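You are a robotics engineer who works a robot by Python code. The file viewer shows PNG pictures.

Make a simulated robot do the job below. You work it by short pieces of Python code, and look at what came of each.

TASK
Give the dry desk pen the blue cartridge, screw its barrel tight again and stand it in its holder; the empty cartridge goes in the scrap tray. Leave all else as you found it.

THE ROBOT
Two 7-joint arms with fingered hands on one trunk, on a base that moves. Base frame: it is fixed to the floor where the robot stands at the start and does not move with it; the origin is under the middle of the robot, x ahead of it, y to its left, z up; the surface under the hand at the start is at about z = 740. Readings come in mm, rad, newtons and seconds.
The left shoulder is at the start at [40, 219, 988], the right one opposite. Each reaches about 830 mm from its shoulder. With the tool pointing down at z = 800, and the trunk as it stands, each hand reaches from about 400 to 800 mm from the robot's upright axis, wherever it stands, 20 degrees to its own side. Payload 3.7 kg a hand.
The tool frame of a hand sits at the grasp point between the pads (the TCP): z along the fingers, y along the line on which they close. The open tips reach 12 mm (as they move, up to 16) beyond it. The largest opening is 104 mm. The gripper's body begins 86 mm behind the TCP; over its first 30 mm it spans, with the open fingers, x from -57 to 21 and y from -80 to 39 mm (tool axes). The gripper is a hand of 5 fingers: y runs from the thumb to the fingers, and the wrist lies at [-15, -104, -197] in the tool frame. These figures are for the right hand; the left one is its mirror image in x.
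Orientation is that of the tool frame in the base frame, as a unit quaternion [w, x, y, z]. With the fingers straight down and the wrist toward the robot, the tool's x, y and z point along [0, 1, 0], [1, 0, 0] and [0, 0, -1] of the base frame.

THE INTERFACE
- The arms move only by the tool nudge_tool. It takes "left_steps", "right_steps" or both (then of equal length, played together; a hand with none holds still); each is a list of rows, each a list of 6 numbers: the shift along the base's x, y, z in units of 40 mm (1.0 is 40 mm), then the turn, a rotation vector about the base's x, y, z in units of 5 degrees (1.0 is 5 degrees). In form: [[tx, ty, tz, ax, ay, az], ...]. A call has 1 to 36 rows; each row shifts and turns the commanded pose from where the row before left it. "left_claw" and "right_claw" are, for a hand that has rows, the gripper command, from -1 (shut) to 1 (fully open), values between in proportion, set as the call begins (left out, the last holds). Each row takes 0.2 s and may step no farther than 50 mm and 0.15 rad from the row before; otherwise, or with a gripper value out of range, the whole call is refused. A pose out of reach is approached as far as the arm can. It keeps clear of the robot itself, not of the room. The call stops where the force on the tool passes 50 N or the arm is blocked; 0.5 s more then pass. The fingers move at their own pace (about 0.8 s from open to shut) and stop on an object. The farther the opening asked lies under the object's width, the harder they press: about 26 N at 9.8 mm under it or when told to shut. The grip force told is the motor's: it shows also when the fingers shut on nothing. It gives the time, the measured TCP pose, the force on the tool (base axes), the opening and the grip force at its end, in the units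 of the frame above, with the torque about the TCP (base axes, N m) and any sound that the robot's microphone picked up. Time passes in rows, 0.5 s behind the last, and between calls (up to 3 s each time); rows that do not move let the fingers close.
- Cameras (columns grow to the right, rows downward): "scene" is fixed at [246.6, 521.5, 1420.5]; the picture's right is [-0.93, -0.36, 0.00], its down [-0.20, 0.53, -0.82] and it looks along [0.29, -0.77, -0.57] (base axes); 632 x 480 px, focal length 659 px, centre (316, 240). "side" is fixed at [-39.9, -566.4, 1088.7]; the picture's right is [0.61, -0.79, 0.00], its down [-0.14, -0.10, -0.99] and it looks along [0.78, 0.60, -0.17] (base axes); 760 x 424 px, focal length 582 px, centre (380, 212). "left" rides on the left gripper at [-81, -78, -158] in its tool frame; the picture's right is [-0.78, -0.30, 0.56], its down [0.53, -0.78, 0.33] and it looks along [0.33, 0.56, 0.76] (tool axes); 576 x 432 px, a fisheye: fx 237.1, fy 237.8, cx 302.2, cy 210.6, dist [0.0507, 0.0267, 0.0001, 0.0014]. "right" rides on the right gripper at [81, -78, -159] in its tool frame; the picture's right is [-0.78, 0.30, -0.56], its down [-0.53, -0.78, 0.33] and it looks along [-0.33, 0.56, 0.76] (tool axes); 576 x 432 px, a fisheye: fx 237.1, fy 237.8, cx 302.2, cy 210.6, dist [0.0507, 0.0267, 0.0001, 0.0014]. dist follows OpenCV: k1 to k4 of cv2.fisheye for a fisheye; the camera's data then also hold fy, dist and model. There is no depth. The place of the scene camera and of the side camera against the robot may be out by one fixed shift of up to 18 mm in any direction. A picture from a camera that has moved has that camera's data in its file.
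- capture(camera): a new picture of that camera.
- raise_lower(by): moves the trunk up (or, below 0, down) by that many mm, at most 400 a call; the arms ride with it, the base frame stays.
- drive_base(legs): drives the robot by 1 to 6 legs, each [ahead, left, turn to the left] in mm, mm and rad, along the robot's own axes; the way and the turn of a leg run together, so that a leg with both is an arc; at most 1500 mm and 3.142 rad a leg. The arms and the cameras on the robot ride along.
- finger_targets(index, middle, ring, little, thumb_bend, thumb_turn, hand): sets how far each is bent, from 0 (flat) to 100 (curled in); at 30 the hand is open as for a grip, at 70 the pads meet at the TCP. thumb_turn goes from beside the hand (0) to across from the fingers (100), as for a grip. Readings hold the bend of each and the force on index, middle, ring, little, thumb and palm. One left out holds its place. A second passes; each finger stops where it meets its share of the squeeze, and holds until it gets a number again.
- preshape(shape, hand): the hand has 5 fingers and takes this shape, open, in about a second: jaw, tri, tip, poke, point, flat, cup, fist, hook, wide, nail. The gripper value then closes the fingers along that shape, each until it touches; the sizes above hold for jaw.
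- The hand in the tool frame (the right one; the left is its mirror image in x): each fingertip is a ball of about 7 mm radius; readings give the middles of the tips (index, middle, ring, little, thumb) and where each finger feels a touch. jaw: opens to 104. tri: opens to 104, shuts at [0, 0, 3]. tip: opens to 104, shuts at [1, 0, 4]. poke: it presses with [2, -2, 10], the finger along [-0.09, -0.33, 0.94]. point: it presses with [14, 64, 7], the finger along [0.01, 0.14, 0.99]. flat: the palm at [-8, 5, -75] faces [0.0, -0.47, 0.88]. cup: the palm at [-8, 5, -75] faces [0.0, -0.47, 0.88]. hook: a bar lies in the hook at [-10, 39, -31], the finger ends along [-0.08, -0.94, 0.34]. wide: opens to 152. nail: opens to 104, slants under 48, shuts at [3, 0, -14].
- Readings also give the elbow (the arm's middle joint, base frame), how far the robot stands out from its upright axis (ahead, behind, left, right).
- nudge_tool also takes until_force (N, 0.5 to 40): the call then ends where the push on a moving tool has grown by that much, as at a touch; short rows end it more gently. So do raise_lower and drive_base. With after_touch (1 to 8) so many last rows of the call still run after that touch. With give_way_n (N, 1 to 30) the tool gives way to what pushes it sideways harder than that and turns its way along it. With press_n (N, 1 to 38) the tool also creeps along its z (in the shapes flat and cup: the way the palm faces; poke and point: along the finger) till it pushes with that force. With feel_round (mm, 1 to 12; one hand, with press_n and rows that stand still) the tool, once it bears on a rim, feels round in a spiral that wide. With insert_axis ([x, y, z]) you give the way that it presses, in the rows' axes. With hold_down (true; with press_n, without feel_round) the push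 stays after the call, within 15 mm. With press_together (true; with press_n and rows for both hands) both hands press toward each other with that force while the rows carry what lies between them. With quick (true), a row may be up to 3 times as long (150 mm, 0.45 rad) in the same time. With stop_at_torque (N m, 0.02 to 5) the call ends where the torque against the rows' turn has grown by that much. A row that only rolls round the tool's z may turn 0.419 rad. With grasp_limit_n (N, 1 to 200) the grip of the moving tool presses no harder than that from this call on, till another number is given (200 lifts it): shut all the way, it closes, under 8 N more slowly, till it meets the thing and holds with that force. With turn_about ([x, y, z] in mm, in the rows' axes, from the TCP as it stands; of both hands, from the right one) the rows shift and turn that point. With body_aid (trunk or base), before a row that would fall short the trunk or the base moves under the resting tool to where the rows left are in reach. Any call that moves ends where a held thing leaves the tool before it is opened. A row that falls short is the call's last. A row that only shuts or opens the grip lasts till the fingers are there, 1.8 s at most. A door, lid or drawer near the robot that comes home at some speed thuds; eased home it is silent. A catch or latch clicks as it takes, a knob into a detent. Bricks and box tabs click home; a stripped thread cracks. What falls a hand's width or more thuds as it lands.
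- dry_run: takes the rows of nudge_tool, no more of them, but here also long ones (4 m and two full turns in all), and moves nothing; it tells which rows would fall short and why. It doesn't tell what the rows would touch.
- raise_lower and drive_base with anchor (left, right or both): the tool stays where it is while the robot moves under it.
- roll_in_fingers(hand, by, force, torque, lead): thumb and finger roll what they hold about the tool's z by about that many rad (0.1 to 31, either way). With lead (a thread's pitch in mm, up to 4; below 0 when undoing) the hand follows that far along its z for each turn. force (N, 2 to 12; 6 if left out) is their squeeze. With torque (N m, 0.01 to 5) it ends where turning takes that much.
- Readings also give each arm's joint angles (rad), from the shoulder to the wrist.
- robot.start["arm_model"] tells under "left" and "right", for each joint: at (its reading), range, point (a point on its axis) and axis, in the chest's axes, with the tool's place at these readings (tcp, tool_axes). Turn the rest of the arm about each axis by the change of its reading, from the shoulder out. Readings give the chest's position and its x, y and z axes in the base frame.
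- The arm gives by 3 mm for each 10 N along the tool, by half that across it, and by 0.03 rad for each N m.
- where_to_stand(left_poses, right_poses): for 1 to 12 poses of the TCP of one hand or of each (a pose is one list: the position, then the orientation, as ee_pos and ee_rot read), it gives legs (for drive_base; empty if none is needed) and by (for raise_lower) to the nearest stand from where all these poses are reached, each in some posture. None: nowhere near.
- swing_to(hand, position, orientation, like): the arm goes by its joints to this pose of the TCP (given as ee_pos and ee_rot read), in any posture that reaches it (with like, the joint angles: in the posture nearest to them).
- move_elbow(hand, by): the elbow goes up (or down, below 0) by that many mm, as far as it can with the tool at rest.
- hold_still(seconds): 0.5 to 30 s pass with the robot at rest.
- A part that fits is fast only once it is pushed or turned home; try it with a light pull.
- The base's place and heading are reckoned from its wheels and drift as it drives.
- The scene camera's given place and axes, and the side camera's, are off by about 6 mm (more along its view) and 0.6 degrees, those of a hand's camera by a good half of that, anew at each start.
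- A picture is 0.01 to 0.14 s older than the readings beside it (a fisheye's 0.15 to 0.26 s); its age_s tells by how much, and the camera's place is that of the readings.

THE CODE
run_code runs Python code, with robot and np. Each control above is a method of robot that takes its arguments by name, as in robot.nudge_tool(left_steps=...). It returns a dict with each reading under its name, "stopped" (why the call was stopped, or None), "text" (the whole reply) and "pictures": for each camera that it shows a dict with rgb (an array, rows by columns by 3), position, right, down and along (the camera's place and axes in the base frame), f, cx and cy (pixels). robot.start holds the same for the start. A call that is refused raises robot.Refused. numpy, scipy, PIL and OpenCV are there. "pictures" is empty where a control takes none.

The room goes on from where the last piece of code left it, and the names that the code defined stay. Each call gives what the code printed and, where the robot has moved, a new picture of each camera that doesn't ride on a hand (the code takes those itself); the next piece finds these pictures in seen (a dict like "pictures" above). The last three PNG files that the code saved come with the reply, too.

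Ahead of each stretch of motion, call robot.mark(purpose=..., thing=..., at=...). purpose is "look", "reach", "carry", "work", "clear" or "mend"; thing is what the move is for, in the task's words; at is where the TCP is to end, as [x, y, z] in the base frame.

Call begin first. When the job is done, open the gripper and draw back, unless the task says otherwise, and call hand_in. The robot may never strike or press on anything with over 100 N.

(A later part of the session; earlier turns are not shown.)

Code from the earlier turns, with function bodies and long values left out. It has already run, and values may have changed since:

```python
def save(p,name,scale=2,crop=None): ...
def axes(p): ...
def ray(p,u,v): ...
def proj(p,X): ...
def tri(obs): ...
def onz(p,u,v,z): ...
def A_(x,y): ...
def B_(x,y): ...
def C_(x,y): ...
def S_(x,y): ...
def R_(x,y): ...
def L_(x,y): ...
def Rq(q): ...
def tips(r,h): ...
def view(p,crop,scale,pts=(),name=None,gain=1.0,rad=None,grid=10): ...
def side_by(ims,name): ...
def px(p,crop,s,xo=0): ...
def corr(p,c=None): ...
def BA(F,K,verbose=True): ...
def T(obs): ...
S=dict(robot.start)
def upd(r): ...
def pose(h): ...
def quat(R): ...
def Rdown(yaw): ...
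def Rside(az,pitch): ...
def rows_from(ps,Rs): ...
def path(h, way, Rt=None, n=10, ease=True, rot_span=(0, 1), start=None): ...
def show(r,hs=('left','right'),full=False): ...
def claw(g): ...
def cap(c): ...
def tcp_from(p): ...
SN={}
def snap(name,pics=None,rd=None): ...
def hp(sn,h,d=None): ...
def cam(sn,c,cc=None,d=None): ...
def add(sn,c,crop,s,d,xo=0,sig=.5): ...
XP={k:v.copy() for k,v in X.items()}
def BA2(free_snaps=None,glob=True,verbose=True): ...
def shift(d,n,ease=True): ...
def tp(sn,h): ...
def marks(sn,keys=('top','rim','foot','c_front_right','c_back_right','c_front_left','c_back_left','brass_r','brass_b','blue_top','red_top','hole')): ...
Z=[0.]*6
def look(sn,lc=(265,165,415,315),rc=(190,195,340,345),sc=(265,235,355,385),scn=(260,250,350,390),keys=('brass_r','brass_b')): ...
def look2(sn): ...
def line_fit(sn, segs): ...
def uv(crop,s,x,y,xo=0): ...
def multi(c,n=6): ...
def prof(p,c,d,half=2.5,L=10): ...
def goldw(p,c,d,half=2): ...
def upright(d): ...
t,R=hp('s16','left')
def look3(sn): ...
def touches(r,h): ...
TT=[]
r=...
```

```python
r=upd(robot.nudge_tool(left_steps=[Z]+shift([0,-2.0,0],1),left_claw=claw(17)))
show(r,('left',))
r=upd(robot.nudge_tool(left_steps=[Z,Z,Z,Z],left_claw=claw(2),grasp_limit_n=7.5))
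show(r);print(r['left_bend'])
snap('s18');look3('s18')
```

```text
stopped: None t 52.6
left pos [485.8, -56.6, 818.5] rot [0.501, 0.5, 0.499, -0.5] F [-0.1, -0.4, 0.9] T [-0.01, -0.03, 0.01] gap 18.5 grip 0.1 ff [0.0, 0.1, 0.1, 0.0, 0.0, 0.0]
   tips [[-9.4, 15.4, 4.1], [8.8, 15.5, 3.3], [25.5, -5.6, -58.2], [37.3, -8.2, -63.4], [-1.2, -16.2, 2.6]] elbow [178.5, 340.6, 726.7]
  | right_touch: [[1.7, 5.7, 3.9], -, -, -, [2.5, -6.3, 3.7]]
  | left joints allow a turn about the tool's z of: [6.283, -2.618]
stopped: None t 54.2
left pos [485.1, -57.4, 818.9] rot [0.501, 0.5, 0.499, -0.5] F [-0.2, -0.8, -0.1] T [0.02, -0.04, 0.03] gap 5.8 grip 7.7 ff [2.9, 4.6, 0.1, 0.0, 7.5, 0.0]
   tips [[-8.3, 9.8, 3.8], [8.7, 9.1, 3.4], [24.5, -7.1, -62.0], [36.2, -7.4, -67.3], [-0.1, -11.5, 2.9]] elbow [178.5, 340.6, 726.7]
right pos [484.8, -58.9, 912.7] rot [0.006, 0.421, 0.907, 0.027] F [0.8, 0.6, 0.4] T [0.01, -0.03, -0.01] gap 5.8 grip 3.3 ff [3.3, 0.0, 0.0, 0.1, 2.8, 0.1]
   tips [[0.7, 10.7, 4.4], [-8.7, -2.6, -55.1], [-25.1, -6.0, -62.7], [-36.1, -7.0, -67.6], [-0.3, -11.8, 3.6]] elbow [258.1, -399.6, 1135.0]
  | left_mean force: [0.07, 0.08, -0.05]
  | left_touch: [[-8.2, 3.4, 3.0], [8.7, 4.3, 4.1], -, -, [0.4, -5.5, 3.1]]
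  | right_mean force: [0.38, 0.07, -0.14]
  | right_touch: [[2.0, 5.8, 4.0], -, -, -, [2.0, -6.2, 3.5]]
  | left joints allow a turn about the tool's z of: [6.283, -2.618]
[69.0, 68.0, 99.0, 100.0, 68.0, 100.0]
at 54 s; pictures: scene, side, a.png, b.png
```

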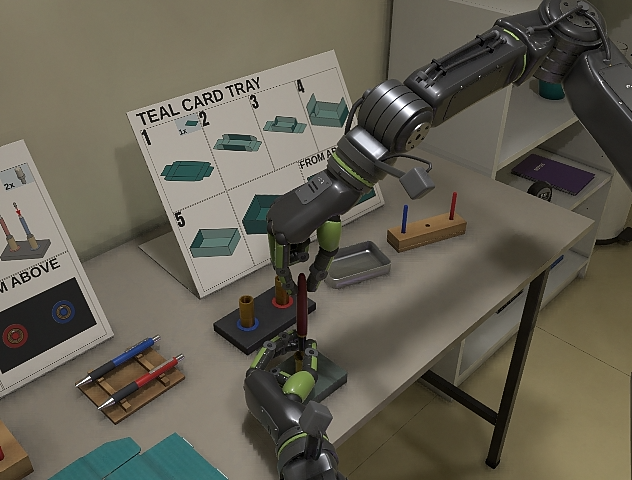

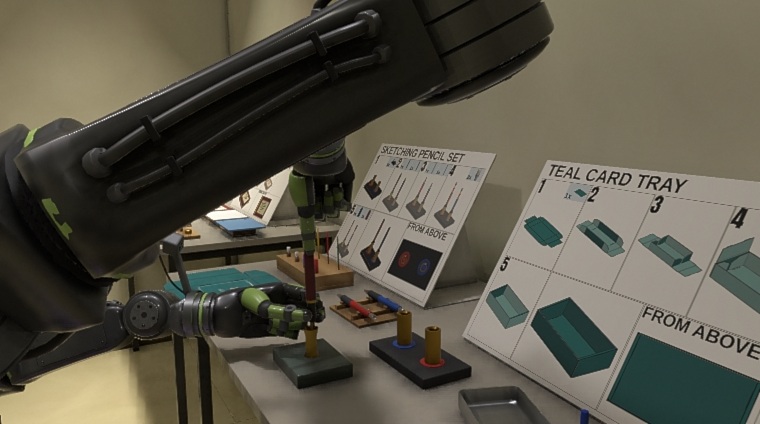

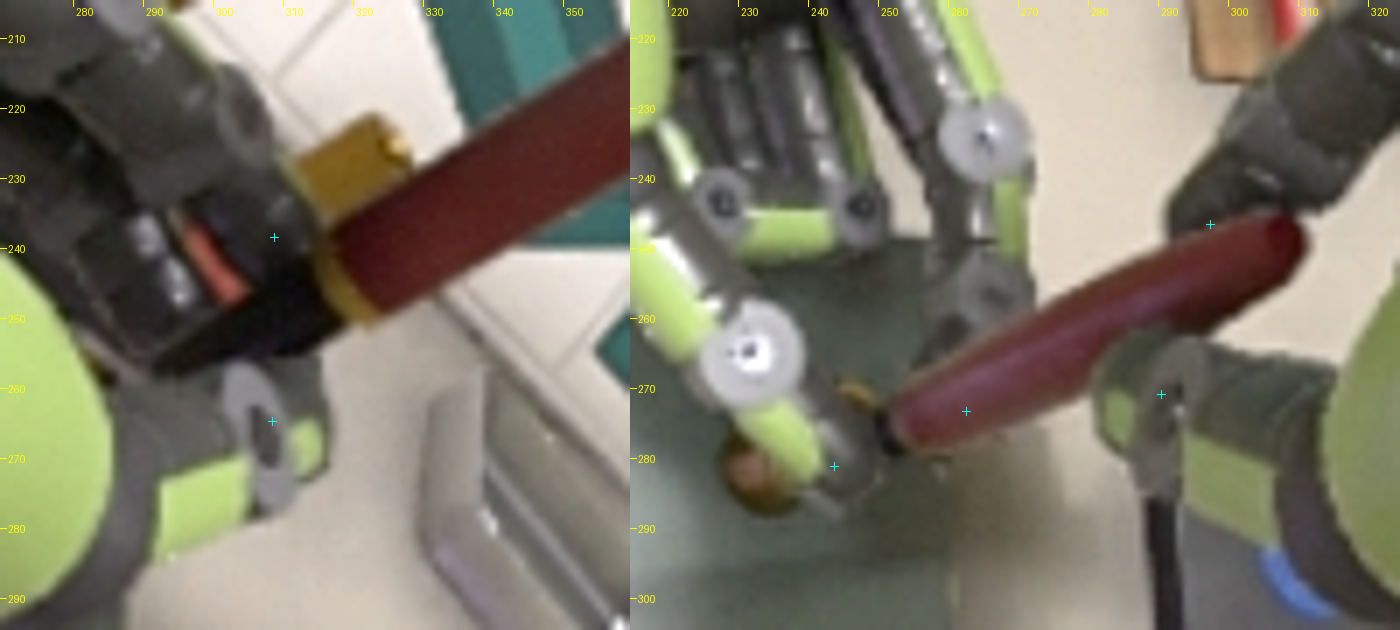

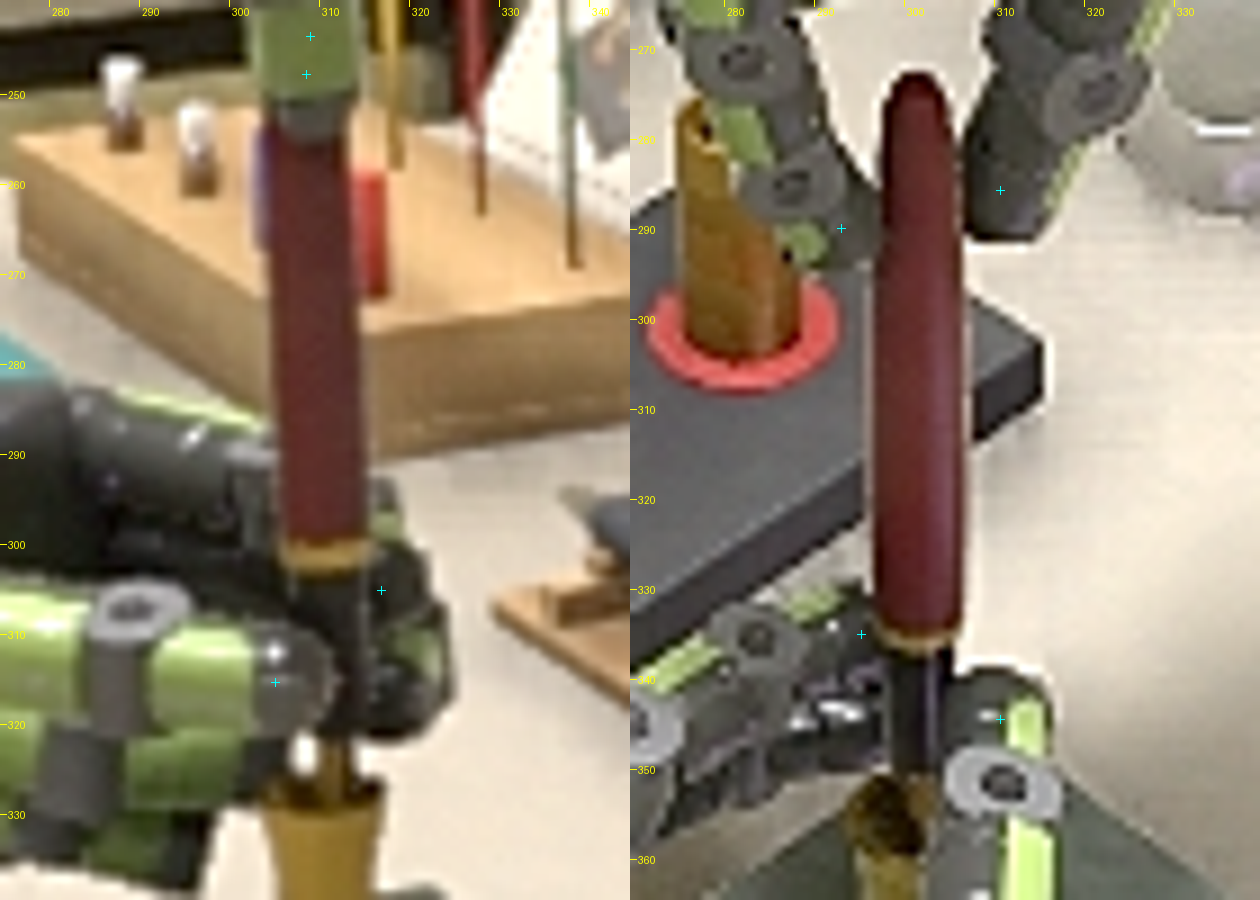

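```python
r=upd(robot.nudge_tool(left_steps=[Z,Z],grasp_limit_n=10))
show(r,('left',))
robot.mark(purpose='reach',thing='desk pen barrel',at=[486,-56,912])
t,R=pose('right')
rr=[Z]+path('right',[t+np.array([0.9,3.0,-0.3])],Rdown(40),n=3)
r=upd(robot.nudge_tool(right_steps=rr,right_claw=claw(19)))
show(r)
snap('s19');look('s19',lc=(265,165,435,335),sc=(265,215,355,365))
```

```text
stopped: None t 54.8
left pos [485.0, -57.2, 818.7] rot [0.501, 0.5, 0.499, -0.5] F [0.7, 0.0, -0.3] T [0.0, -0.02, 0.01] gap 4.7 grip 11.0 ff [3.6, 5.7, 0.0, 0.0, 9.5, 0.0]
   tips [[-7.6, 9.7, 4.0], [8.7, 10.5, 4.5], [24.9, -6.2, -65.1], [36.2, -5.8, -69.6], [-0.2, -10.9, 3.3]] elbow [178.2, 338.2, 728.8]
  | left_mean force: [-0.03, -0.22, -0.3]
  | left_touch: [[-7.8, 5.1, 4.3], [8.1, 4.3, 4.5], -, -, [0.0, -6.1, 2.6]]
  | right_mean force: [-0.09, 0.01, 0.2]
  | right_touch: [[2.4, 6.1, 4.1], -, -, -, [2.2, -6.0, 3.6]]
  | left joints allow a turn about the tool's z of: [6.283, -2.618]
stopped: None t 56.6
left pos [485.0, -57.5, 818.9] rot [0.501, 0.5, 0.499, -0.5] F [-1.0, 0.3, -0.1] T [-0.04, -0.02, -0.02] gap 5.2 grip 10.3 ff [4.3, 5.4, 0.0, 0.1, 9.7, 0.0]
   tips [[-9.2, 9.9, 3.7], [8.2, 8.7, 4.5], [25.3, -3.5, -65.0], [36.2, -5.8, -69.6], [-0.2, -10.9, 3.3]] elbow [178.2, 338.2, 728.8]
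right pos [486.9, -55.5, 912.5] rot [-0.004, 0.426, 0.905, 0.001] F [0.0, -0.3, -0.1] T [0.0, 0.01, -0.01] gap 16.3 grip 0.1 ff [0.0, 0.0, 0.0, 0.0, 0.0, 0.1]
   tips [[-0.1, 17.1, 4.3], [-8.2, -4.2, -47.1], [-25.2, -7.3, -54.7], [-36.9, -8.8, -62.1], [-0.3, -17.1, 2.4]] elbow [263.3, -384.2, 1142.1]
  | left_touch: [[-9.2, 4.0, 3.8], [8.3, 3.6, 3.6], -, -, [0.2, -6.0, 3.5]]
  | right joints allow a turn about the tool's z of: [0.349, -0.698]
at 57 s; pictures: scene, side, a.png, b.png, c.png
```

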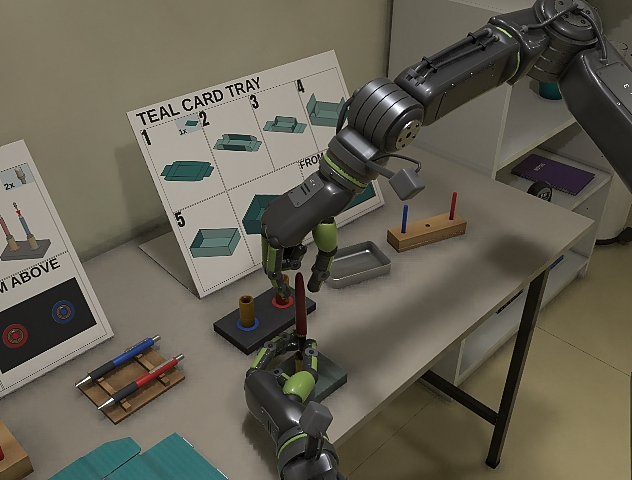

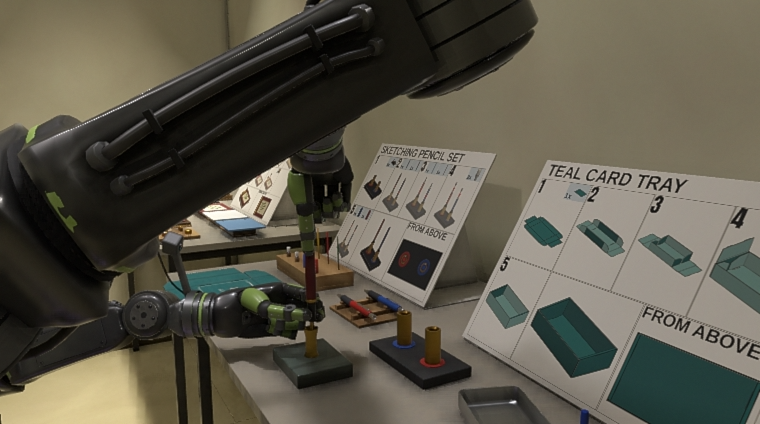

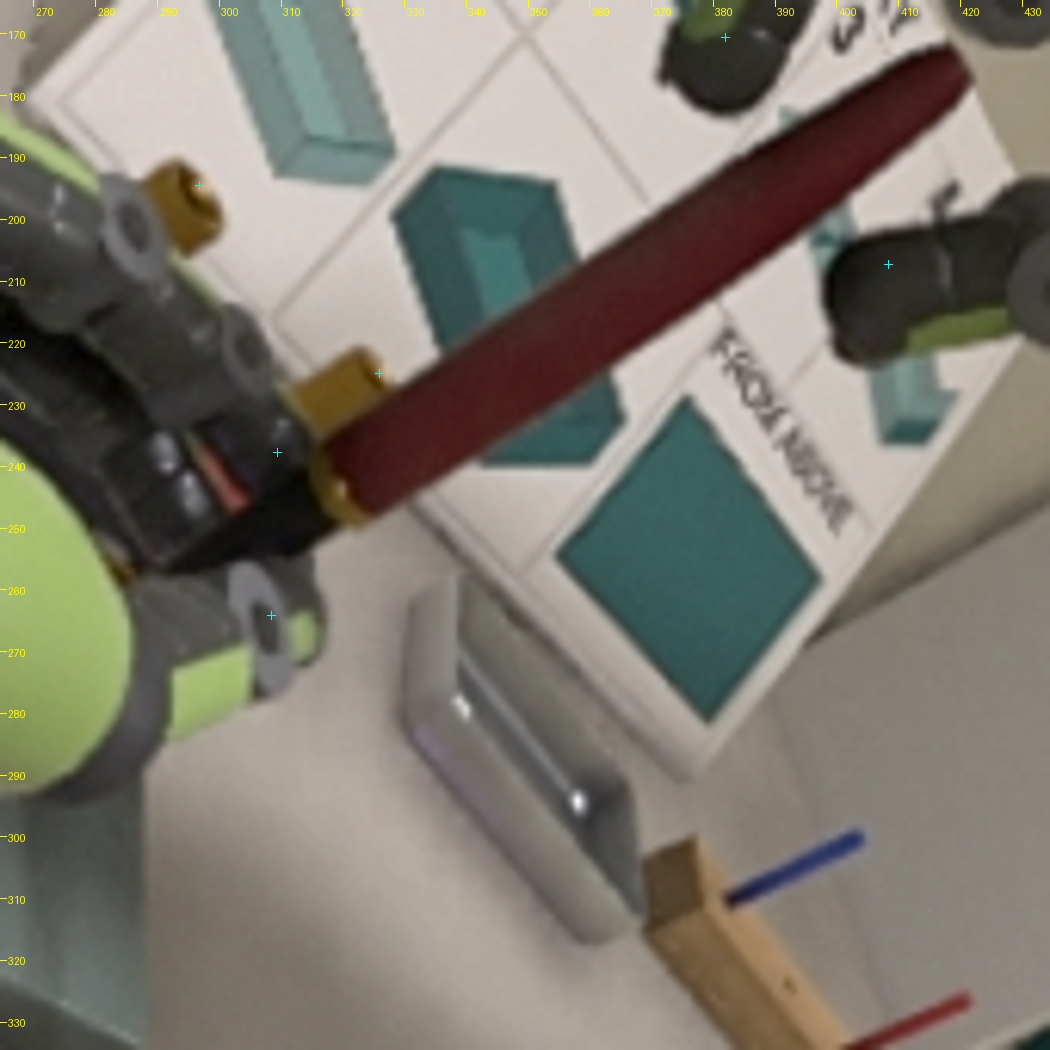

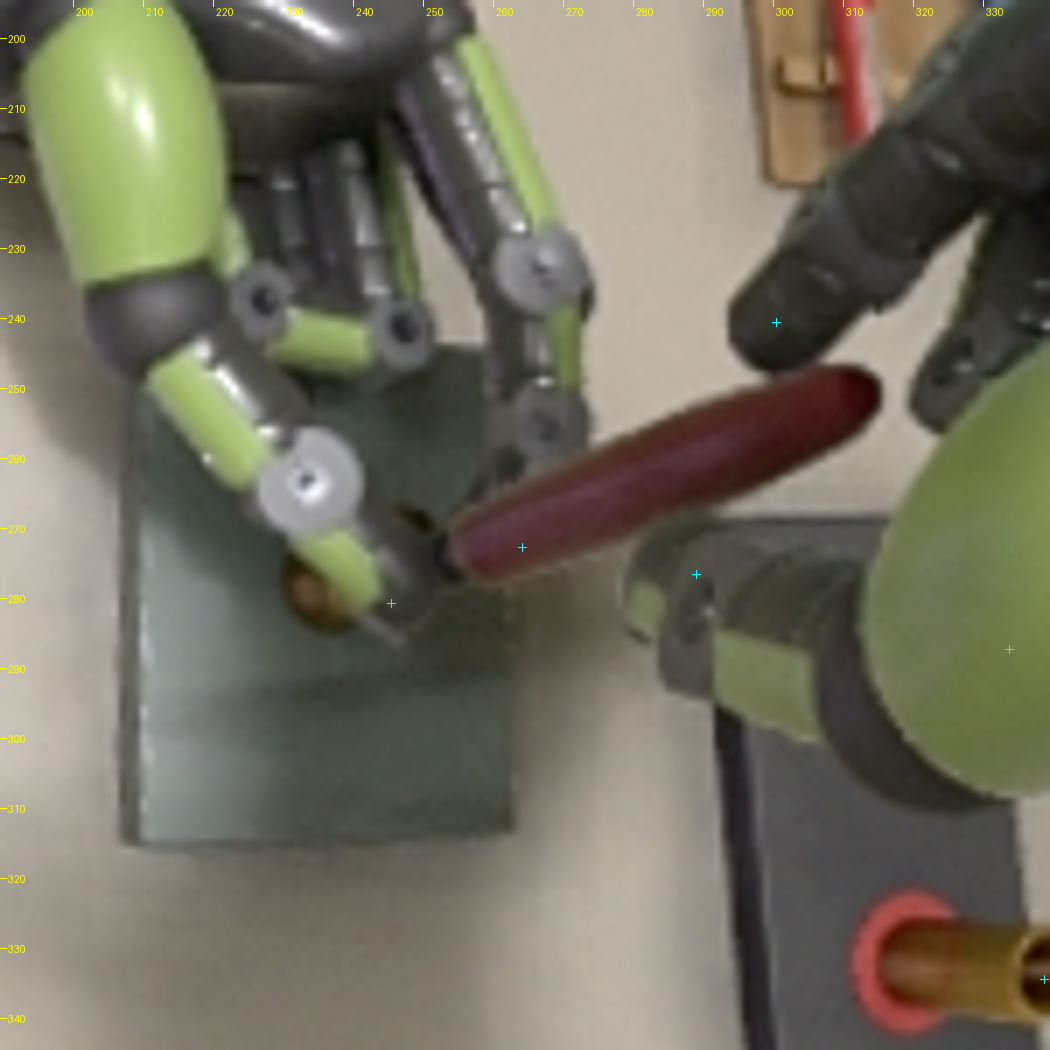

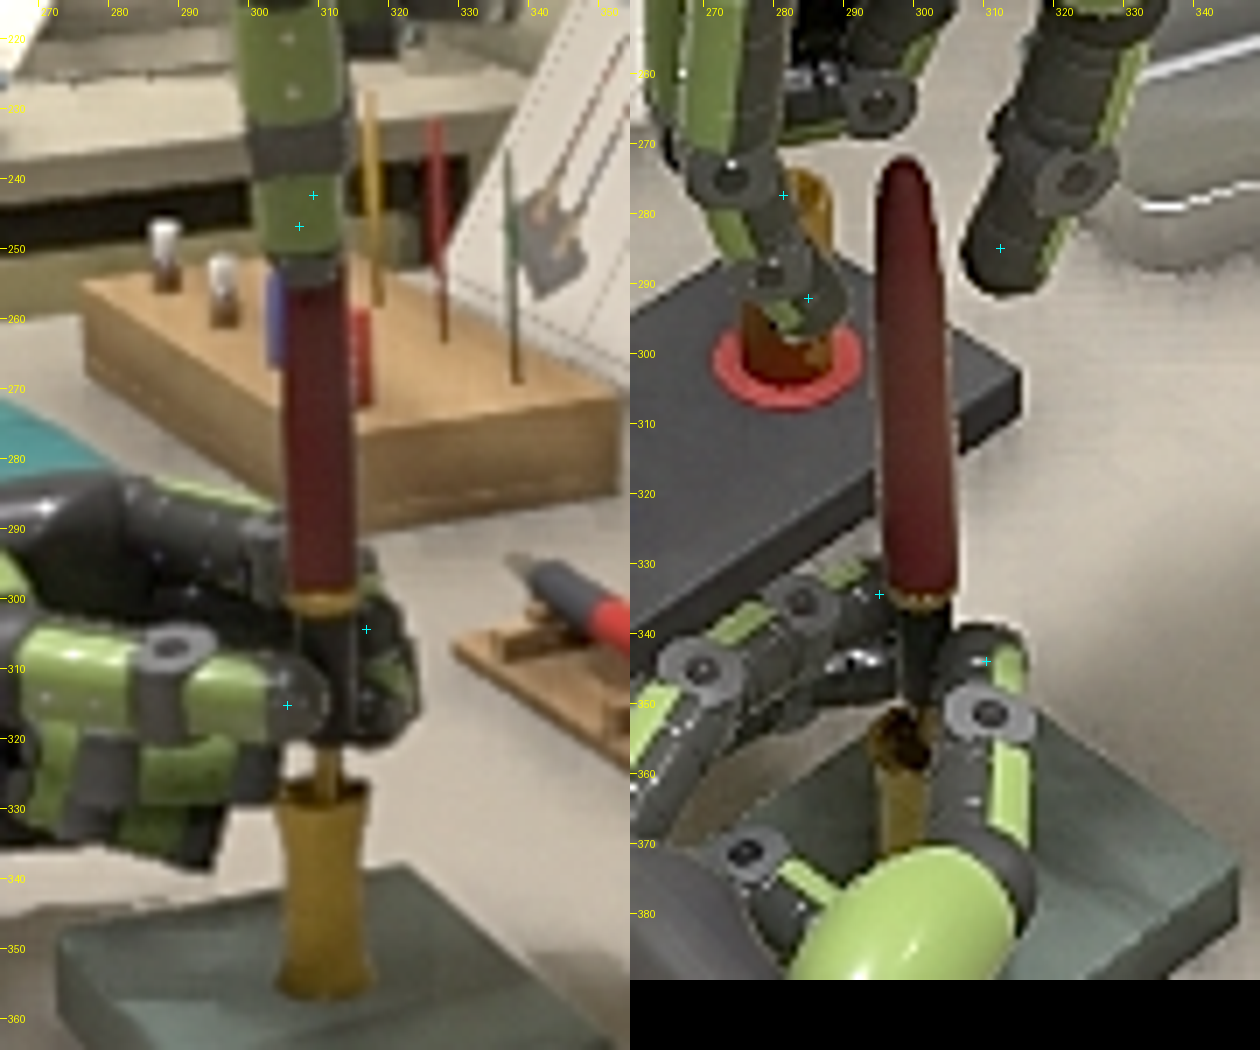

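```python
add('s19','left',(265,165,435,335),1050/170,{'brass_b':(198,200),'teal_c':(554,555),'blue_top':(860,838),'blue_bot':(730,902),'red_top':(967,1000),'hole':(790,986),'Ri':(724,56),'Rt':(882,297),'ring19':(343,482),'top19':(956,64)})
add('s19','right',(190,195),7,{'ring_r':(911,962),'brass_r':(1052,973),'cfr12':(142,843),'cbr12':(514,830),'top19':(852,396),'Ri':(776,323)})
add('s19','side',(265,215),7,{'Rt':(300,240),'ring19':(322,602),'Lt':(288,701)})
add('s19','scene',(260,250),7,{'Ri':(809,300),'Rt':(1003,256),'ring19':(921,599),'top19':(904,170),'Lt':(985,661)},xo=630)
BA2(['s19'],glob=False)
for k in ['top19','ring19']: print(k,XP[k].round(1))
t,R=hp('s19','right');print('in right tool: ring',R.inv().apply(XP['ring19']-t).round(1),'top',R.inv().apply(XP['top19']-t).round(1))
```

```text
s19 left [485.7 -56.5 819.2] d [0.7 1.  0.3] [-0.1  -0.1   0.01]
s19 right [486.5 -56.8 910.9] d [-0.4 -1.3 -1.6] [-0.01 -0.01 -0.07]
rms 0.55 big [(('s19', 'left', 'brass_b'), [0.4, -1.4]), (('s19', 'left', 'Rt'), [0.2, -1.9]), (('s19', 'scene', 'ring19'), [0.0, -2.0])]
top19 [487.3 -56.3 930.2]
ring19 [485.7 -58.4 835.9]
in right tool: ring [-1.3 -1.5 75. ] top [  0.    0.9 -19.3]
at 57 s; pictures: none, as the robot has not moved
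```

```python
robot.mark(purpose='work',thing='desk pen barrel',at=[486.5,-56.8,913])
r=upd(robot.roll_in_fingers(hand='right',by=-4.0,force=6,lead=-1.0))
show(r)
snap('s20');look('s20',lc=(265,165,435,335),sc=(265,215,355,365))
```

```text
stopped: the arm has no room for the strokes t 59.5
left pos [485.0, -57.5, 818.9] rot [0.501, 0.5, 0.499, -0.5] F [0.0, -0.4, 0.1] T [-0.04, -0.02, -0.01] gap 5.5 grip 10.1 ff [4.3, 5.5, 0.0, 0.0, 9.7, 0.0]
   tips [[-9.2, 9.9, 3.7], [8.2, 8.7, 4.5], [25.3, -3.5, -65.0], [36.2, -5.8, -69.6], [-0.2, -10.9, 3.3]] elbow [178.2, 338.2, 728.8]
right pos [486.9, -55.4, 912.2] rot [-0.003, 0.426, 0.905, 0.002] F [-0.1, -0.9, 0.5] T [0.02, 0.01, 0.0] gap 5.3 grip 6.2 ff [5.2, 0.0, 0.0, 0.1, 5.6, 0.1]
   tips [[2.9, 10.4, 3.8], [-8.7, -3.5, -58.6], [-24.7, -5.4, -65.0], [-37.3, -5.6, -69.8], [0.0, -12.3, 3.0]] elbow [264.2, -386.4, 1142.1]
  | left_mean force: [-0.07, 0.01, 0.24]
  | left_touch: [[-9.0, 5.1, 3.1], [7.6, 3.6, 3.7], -, -, [0.3, -5.9, 2.9]]
  | right_mean force: [0.17, 0.01, 0.02]
  | right_touch: [[-0.3, 6.1, 5.0], -, -, -, [-0.9, -5.5, 4.1]]
  | fingers rolled: 0.0
  | strokes: 0
at 60 s; pictures: scene, side, a.png, b.png, c.png
```

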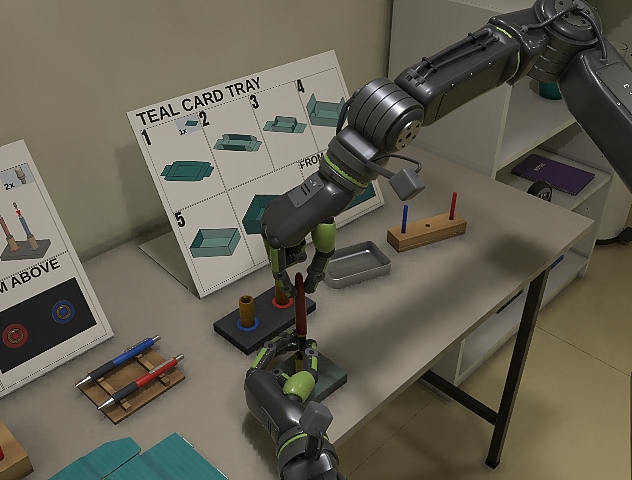

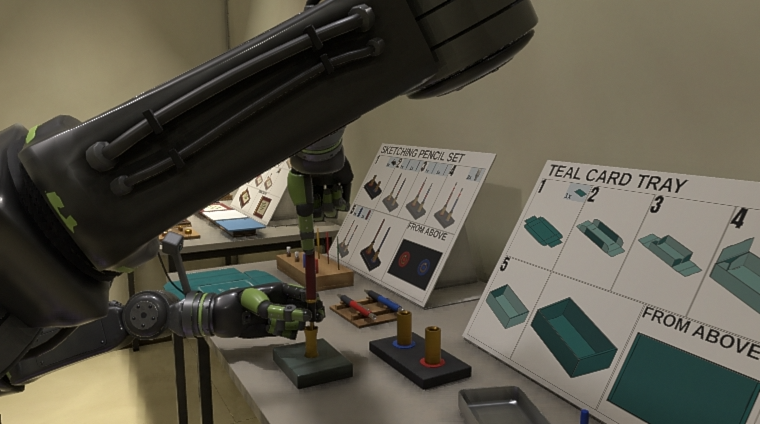

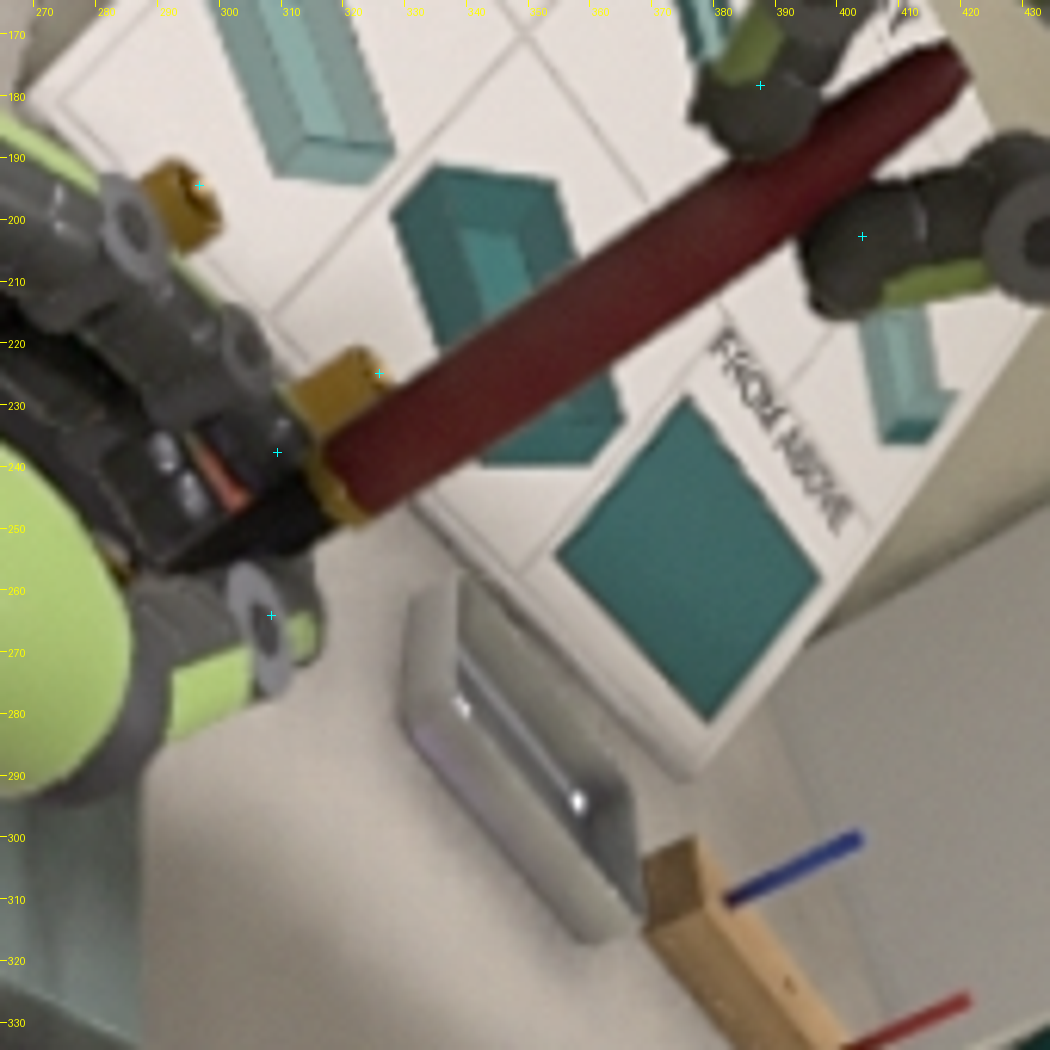

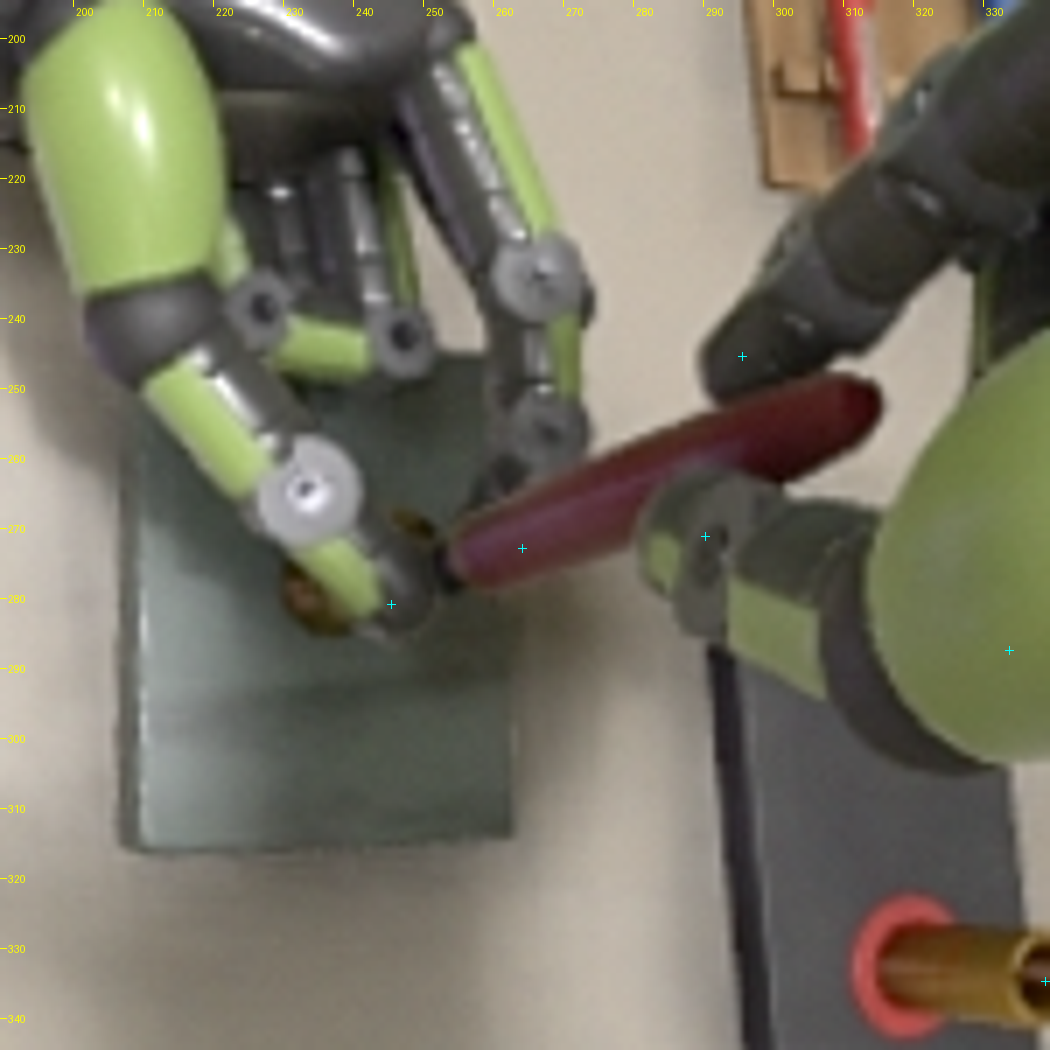

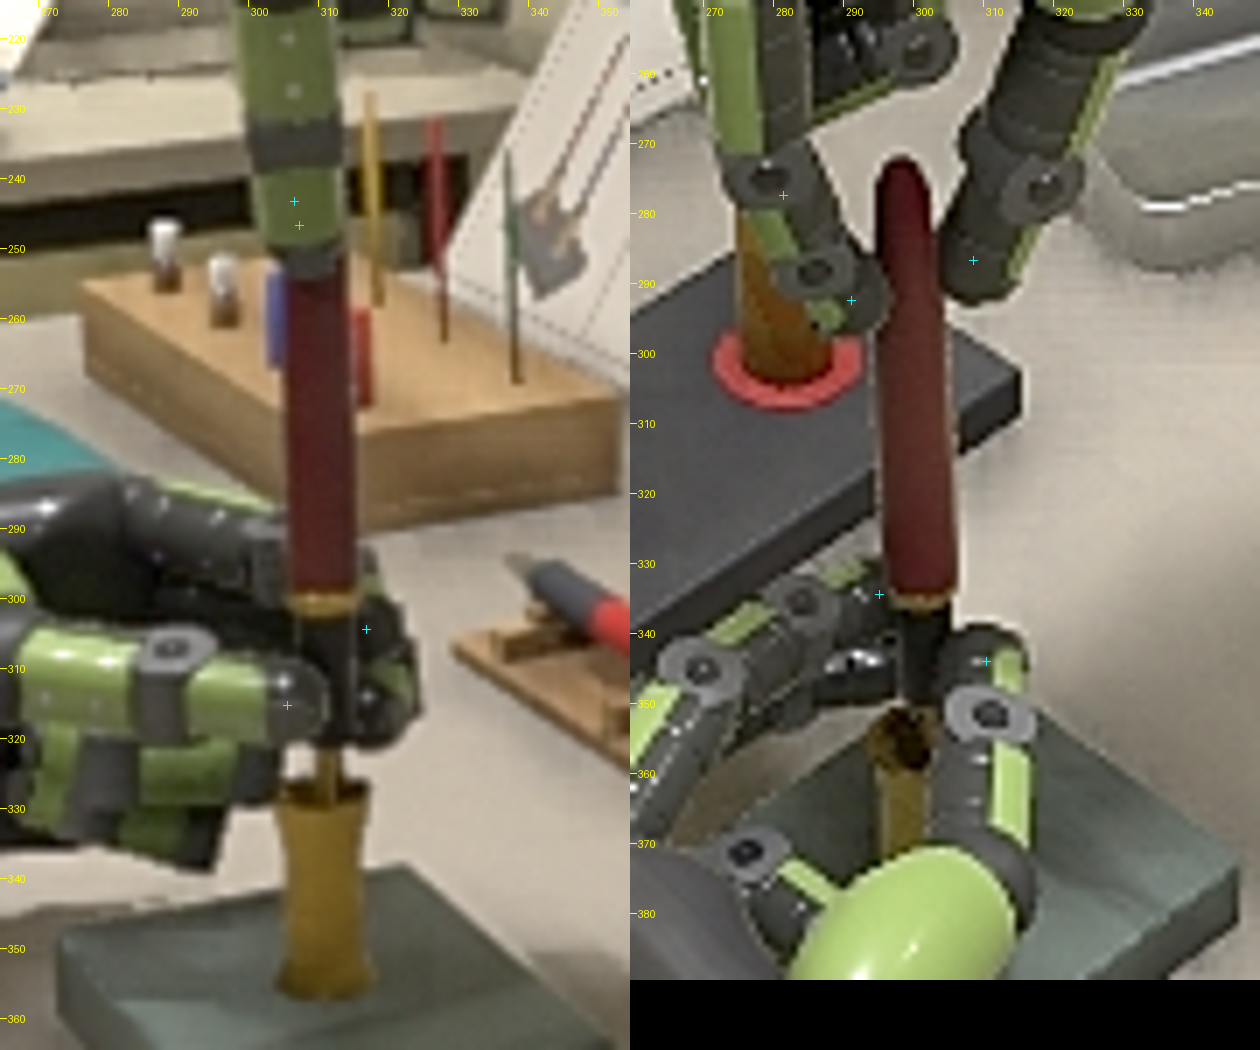

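```python
print(S['right_joint angles'],S['left_joint angles'],S['chest position'],S['trunk travel left (down, up)'])
print(robot.start['arm_model']['right']['range'])
for s in(1,-1):
    print(s,robot.dry_run(right_steps=[[0,0,0,0,0,s*1.6]]*20)['text'])
```

```text
[-0.949, 2.532, 1.175, 1.833, 1.747, -0.855, 0.532] [0.438, 0.431, -0.719, 1.871, 0.967, -0.328, 1.255] [1.8, -0.3, 988.0] [-225.0, 247.0]
[[-1.15192, 2.96706], [-0.40143, 2.56563], [-2.56563, 2.56563], [0.03491, 2.51327], [-2.86234, 2.86234], [-2.00713, 2.00713], [-3.00197, 3.00197]]
1 right hand would fall short: row 7, 8, 9, 10, 11, 12, 13, 14, 15, 16, 17, 18, 19, 20 (row 7: joint 1, 2 at its end (1 is at the shoulder); short by 2.0 mm and 0.14 rad; the last pose is in reach with the trunk moved by 50.0 mm; with body_aid the robot looks for a place from which the rows are in reach)
right fingertips at the last pose, as now bent (base frame): [[478.0, -61.0, 908.0], [486.0, -46.0, 971.0], [482.0, -31.0, 977.0], [478.0, -19.0, 982.0], [498.0, -52.0, 909.0]]
-1 right hand would fall short: row 4, 5, 6, 7, 8, 9, 10, 11, 12, 13, 14, 15, 16, 17, 18, 19, 20 (row 4: joint 1, 2 at its end (1 is at the shoulder); short by 1.0 mm and 0.122 rad; another posture of the arm reaches the last pose; with body_aid the robot looks for a place from which the rows are in reach)
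right fingertips at the last pose, as now bent (base frame): [[483.0, -66.0, 908.0], [480.0, -49.0, 971.0], [467.0, -39.0, 977.0], [457.0, -33.0, 982.0], [493.0, -46.0, 909.0]]
at 60 s; pictures: scene, side
```

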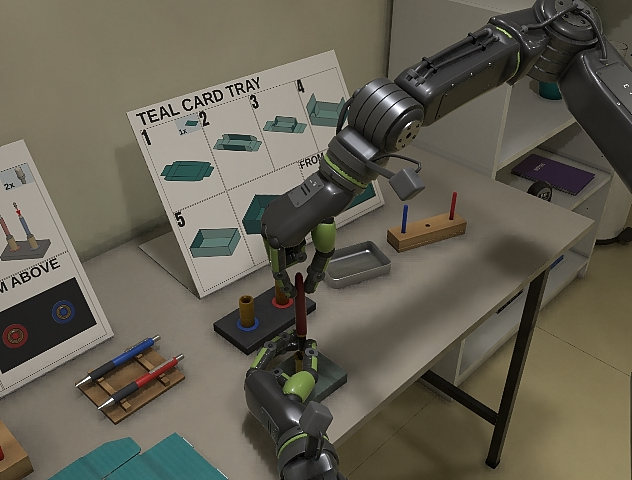

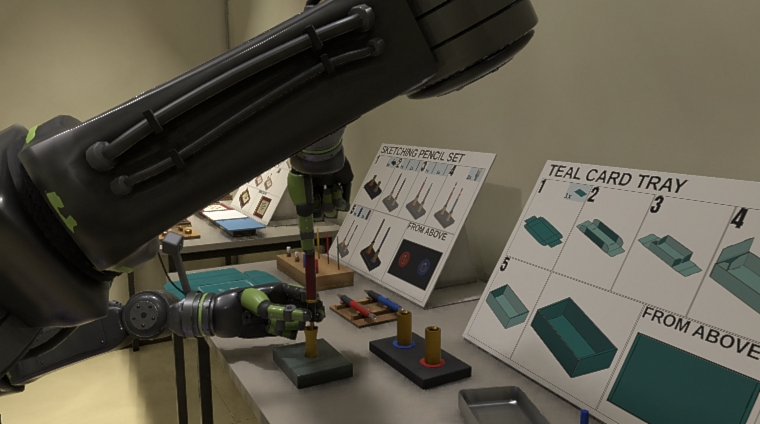

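```python
n0={c:multi(c,3) for c in('side','scene','left')}
robot.mark(purpose='work',thing='desk pen barrel',at=[486.9,-55.5,912.4])
r=upd(robot.nudge_tool(right_steps=[Z,Z],right_claw=-1,grasp_limit_n=10))
show(r)
r=upd(robot.nudge_tool(right_steps=[[0,0,0,0,0,0.8]]*5))
show(r)
snap('s21');look3('s21')
```

```text
stopped: None t 60.3
left pos [485.1, -57.4, 818.8] rot [0.501, 0.5, 0.499, -0.5] F [-0.2, -0.5, 0.6] T [-0.04, 0.03, 0.02] gap 5.5 grip 10.4 ff [4.4, 5.5, 0.0, 0.0, 9.8, 0.1]
   tips [[-9.2, 9.9, 3.7], [8.2, 8.7, 4.5], [25.3, -3.5, -65.0], [36.2, -5.8, -69.6], [-0.2, -10.9, 3.3]] elbow [178.2, 338.2, 728.8]
right pos [486.8, -55.4, 912.2] rot [-0.003, 0.426, 0.905, 0.002] F [0.3, 0.3, -0.8] T [-0.03, -0.01, -0.01] gap 5.1 grip 10.2 ff [9.3, 0.1, 0.0, 0.1, 10.0, 0.0]
   tips [[2.9, 10.4, 3.8], [-8.9, -2.2, -59.7], [-24.7, -5.4, -65.0], [-37.3, -5.6, -69.8], [-0.5, -10.9, 3.2]] elbow [264.2, -386.4, 1142.1]
  | left_mean force: [0.07, -0.09, 0.28]
  | left_touch: [[-9.3, 5.8, 2.9], [8.4, 3.7, 4.2], -, -, [-0.1, -6.2, 2.5]]
  | right_mean force: [0.21, 0.02, 0.08]
  | right_touch: [[-0.7, 6.0, 4.4], -, -, -, [-1.4, -6.5, 3.8]]
  | right joints allow a turn about the tool's z of: [0.349, -0.698]
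stopped: None t 61.7
left pos [485.1, -57.4, 818.8] rot [0.501, 0.5, 0.499, -0.5] F [1.1, 0.7, -0.4] T [-0.02, 0.04, 0.09] gap 5.9 grip 9.8 ff [4.4, 6.0, 0.0, 0.0, 10.0, 0.0]
   tips [[-9.2, 9.9, 3.7], [8.0, 8.6, 3.1], [25.3, -3.5, -65.0], [36.2, -5.8, -69.6], [-0.2, -11.7, 3.0]] elbow [176.8, 336.7, 726.6]
right pos [486.9, -56.1, 913.2] rot [-0.001, 0.259, 0.966, 0.002] F [0.0, 0.3, -0.6] T [-0.05, 0.01, -0.04] gap 5.1 grip 10.3 ff [9.3, 0.1, 0.0, 0.0, 10.5, 0.0]
   tips [[2.9, 10.4, 3.8], [-8.9, -2.2, -59.7], [-24.7, -5.4, -65.0], [-37.3, -5.6, -69.8], [2.2, -10.9, 2.6]] elbow [276.4, -392.0, 1114.7]
  | left_touch: [[-8.2, 5.0, 3.8], [8.4, 4.6, 3.9], -, -, [-0.6, -5.8, 3.6]]
  | right_touch: [[0.9, 5.4, 4.4], -, -, -, [0.2, -5.2, 4.2]]
  | right joints allow a turn about the tool's z of: [0.698, -0.349]
at 62 s; pictures: scene, side, a.png, b.png
```

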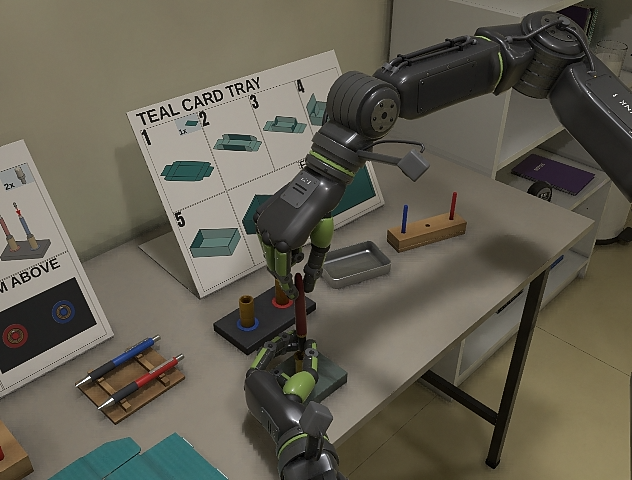

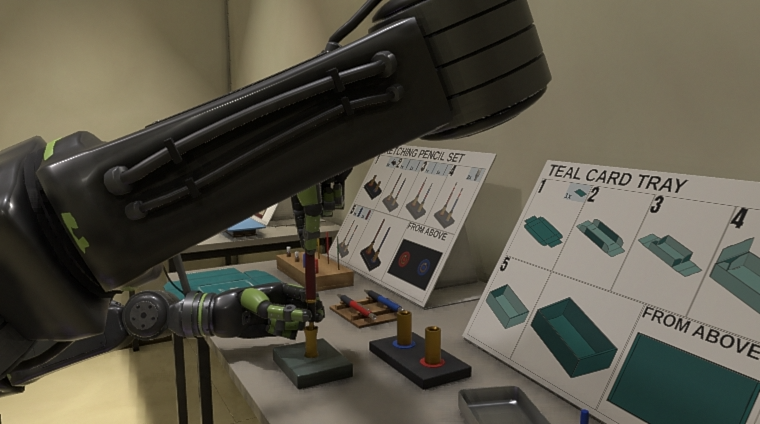

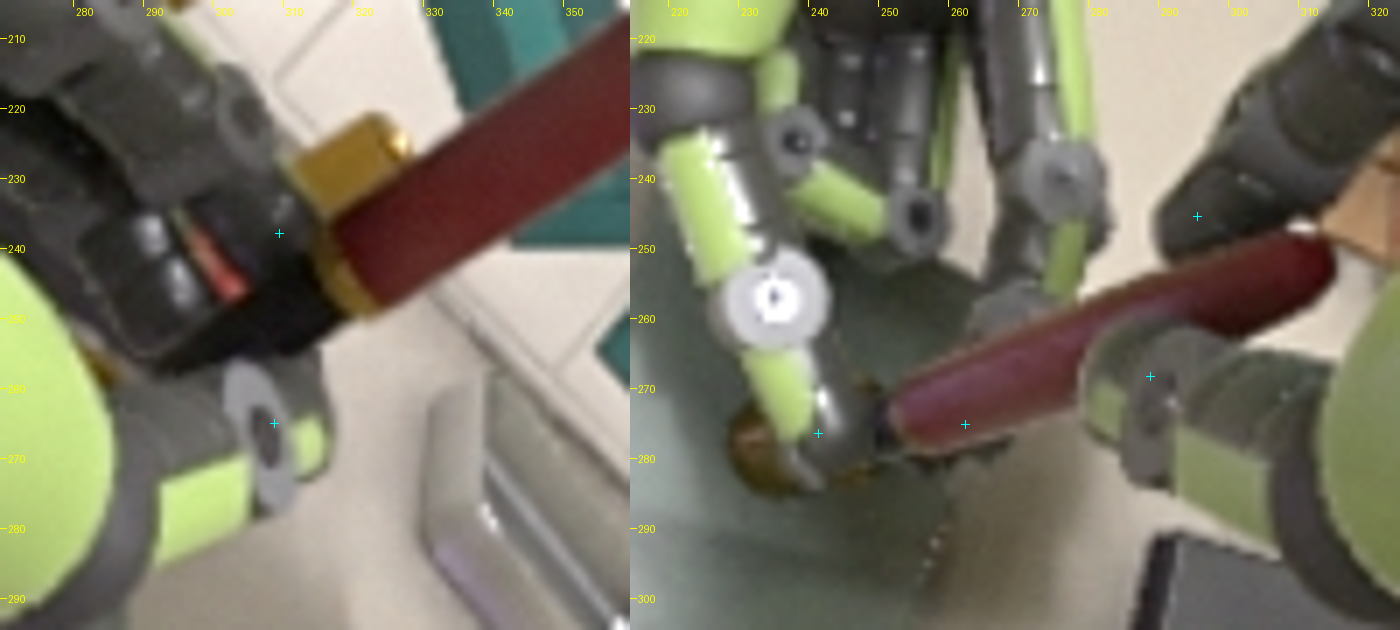

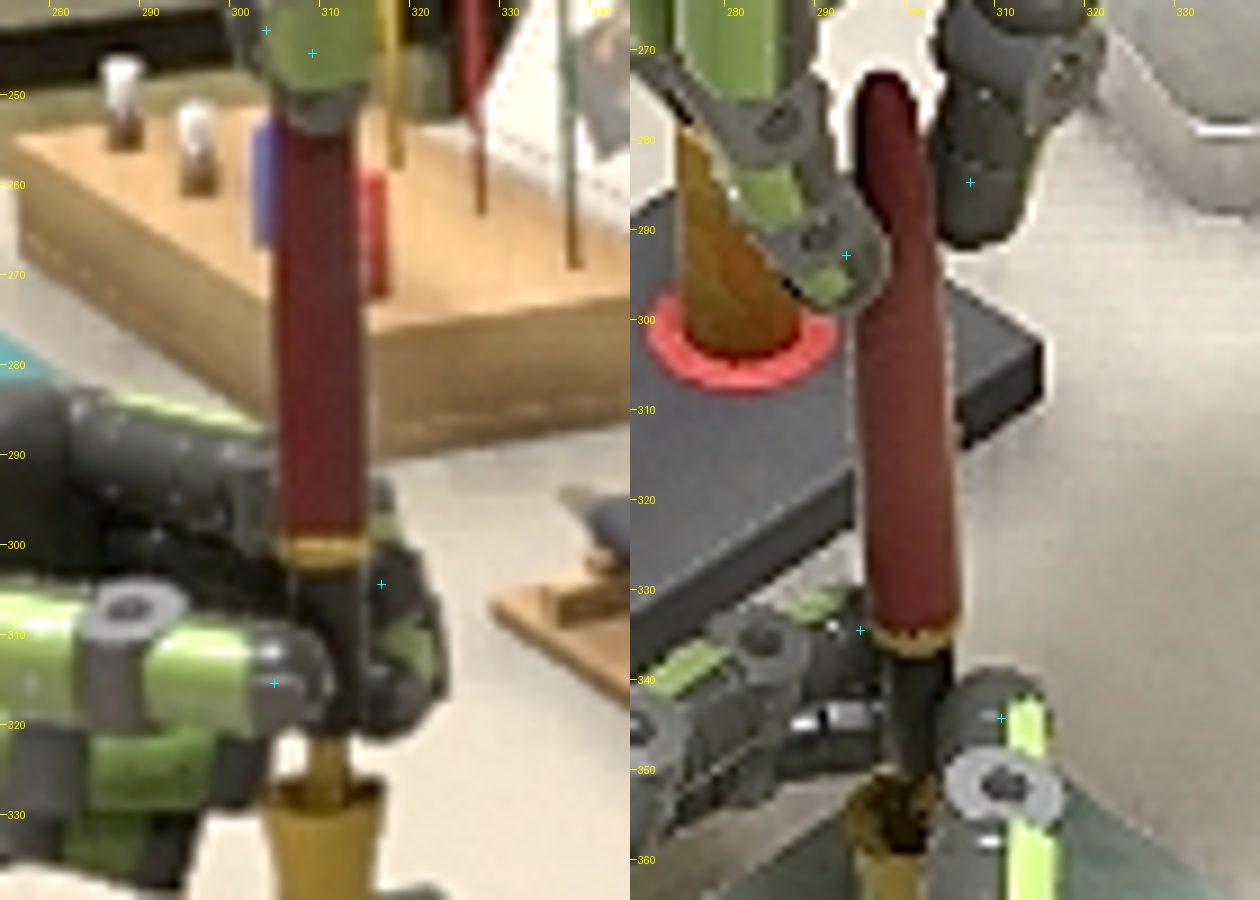

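```python
for i in range(2):
    r=upd(robot.nudge_tool(right_steps=[[0,0,0,0,0,1.0]]*2))
    show(r)
snap('s22');look3('s22')
n1={c:multi(c,3) for c in('side','scene','left')}
side_by([view(n['side'],(298,312,324,336),16,gain=2) for n in(n0,SN['s21']['pics'],n1)],'c.png')
```

```text
stopped: None t 62.6
left pos [485.1, -57.4, 818.9] rot [0.501, 0.5, 0.499, -0.5] F [0.6, -0.7, 1.4] T [-0.05, 0.01, 0.02] gap 5.9 grip 10.3 ff [4.3, 4.6, 0.0, 0.0, 8.5, 0.0]
   tips [[-8.2, 8.6, 2.7], [8.9, 9.1, 4.3], [25.3, -3.5, -65.0], [36.2, -5.8, -69.6], [-0.2, -11.7, 3.0]] elbow [181.6, 337.2, 725.7]
right pos [486.0, -56.8, 911.5] rot [-0.003, 0.176, 0.984, 0.001] F [-0.1, -0.2, -0.1] T [-0.01, -0.03, -0.05] gap 4.2 grip 9.9 ff [9.2, 0.0, 0.1, 0.0, 10.5, 0.0]
   tips [[0.4, 9.5, 4.7], [-8.9, -2.2, -59.7], [-24.7, -5.4, -65.0], [-37.3, -5.6, -69.8], [1.3, -10.5, 2.7]] elbow [277.5, -387.0, 1117.1]
  | left_touch: [[-8.5, 3.8, 3.3], [8.9, 3.5, 2.2], -, -, [0.4, -7.0, 4.1]]
  | right_touch: [[0.8, 6.3, 4.1], -, -, -, [0.5, -5.9, 4.1]]
  | right joints allow a turn about the tool's z of: [0.873, -0.175]
stopped: None t 63.4
left pos [485.0, -57.3, 819.0] rot [0.502, 0.499, 0.498, -0.5] F [0.2, 0.6, 1.0] T [0.01, -0.02, 0.06] gap 5.8 grip 10.2 ff [4.4, 4.8, 0.0, 0.0, 8.9, 0.1]
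   tips [[-8.2, 8.6, 2.7], [8.6, 7.7, 3.9], [25.3, -3.5, -65.0], [36.2, -5.8, -69.6], [-0.2, -11.7, 3.0]] elbow [178.0, 340.0, 726.3]
right pos [486.7, -55.4, 911.7] rot [-0.004, 0.089, 0.996, 0.0] F [-0.4, 0.0, 0.8] T [0.01, 0.05, -0.08] gap 5.4 grip 10.1 ff [9.4, 0.0, 0.0, 0.0, 10.6, 0.0]
   tips [[0.4, 9.5, 4.7], [-8.9, -2.2, -59.7], [-24.7, -5.4, -65.0], [-37.3, -5.6, -69.8], [1.3, -10.5, 2.7]] elbow [282.9, -380.4, 1112.8]
  | left_touch: [[-8.0, 3.7, 3.4], [8.9, 4.0, 3.6], -, -, [0.0, -7.1, 2.8]]
  | right_touch: [[0.8, 5.7, 4.1], -, -, -, [-0.2, -6.6, 3.8]]
  | right joints allow a turn about the tool's z of: [1.047, 0.0]
at 63 s; pictures: scene, side, a.png, b.png, c.png
```

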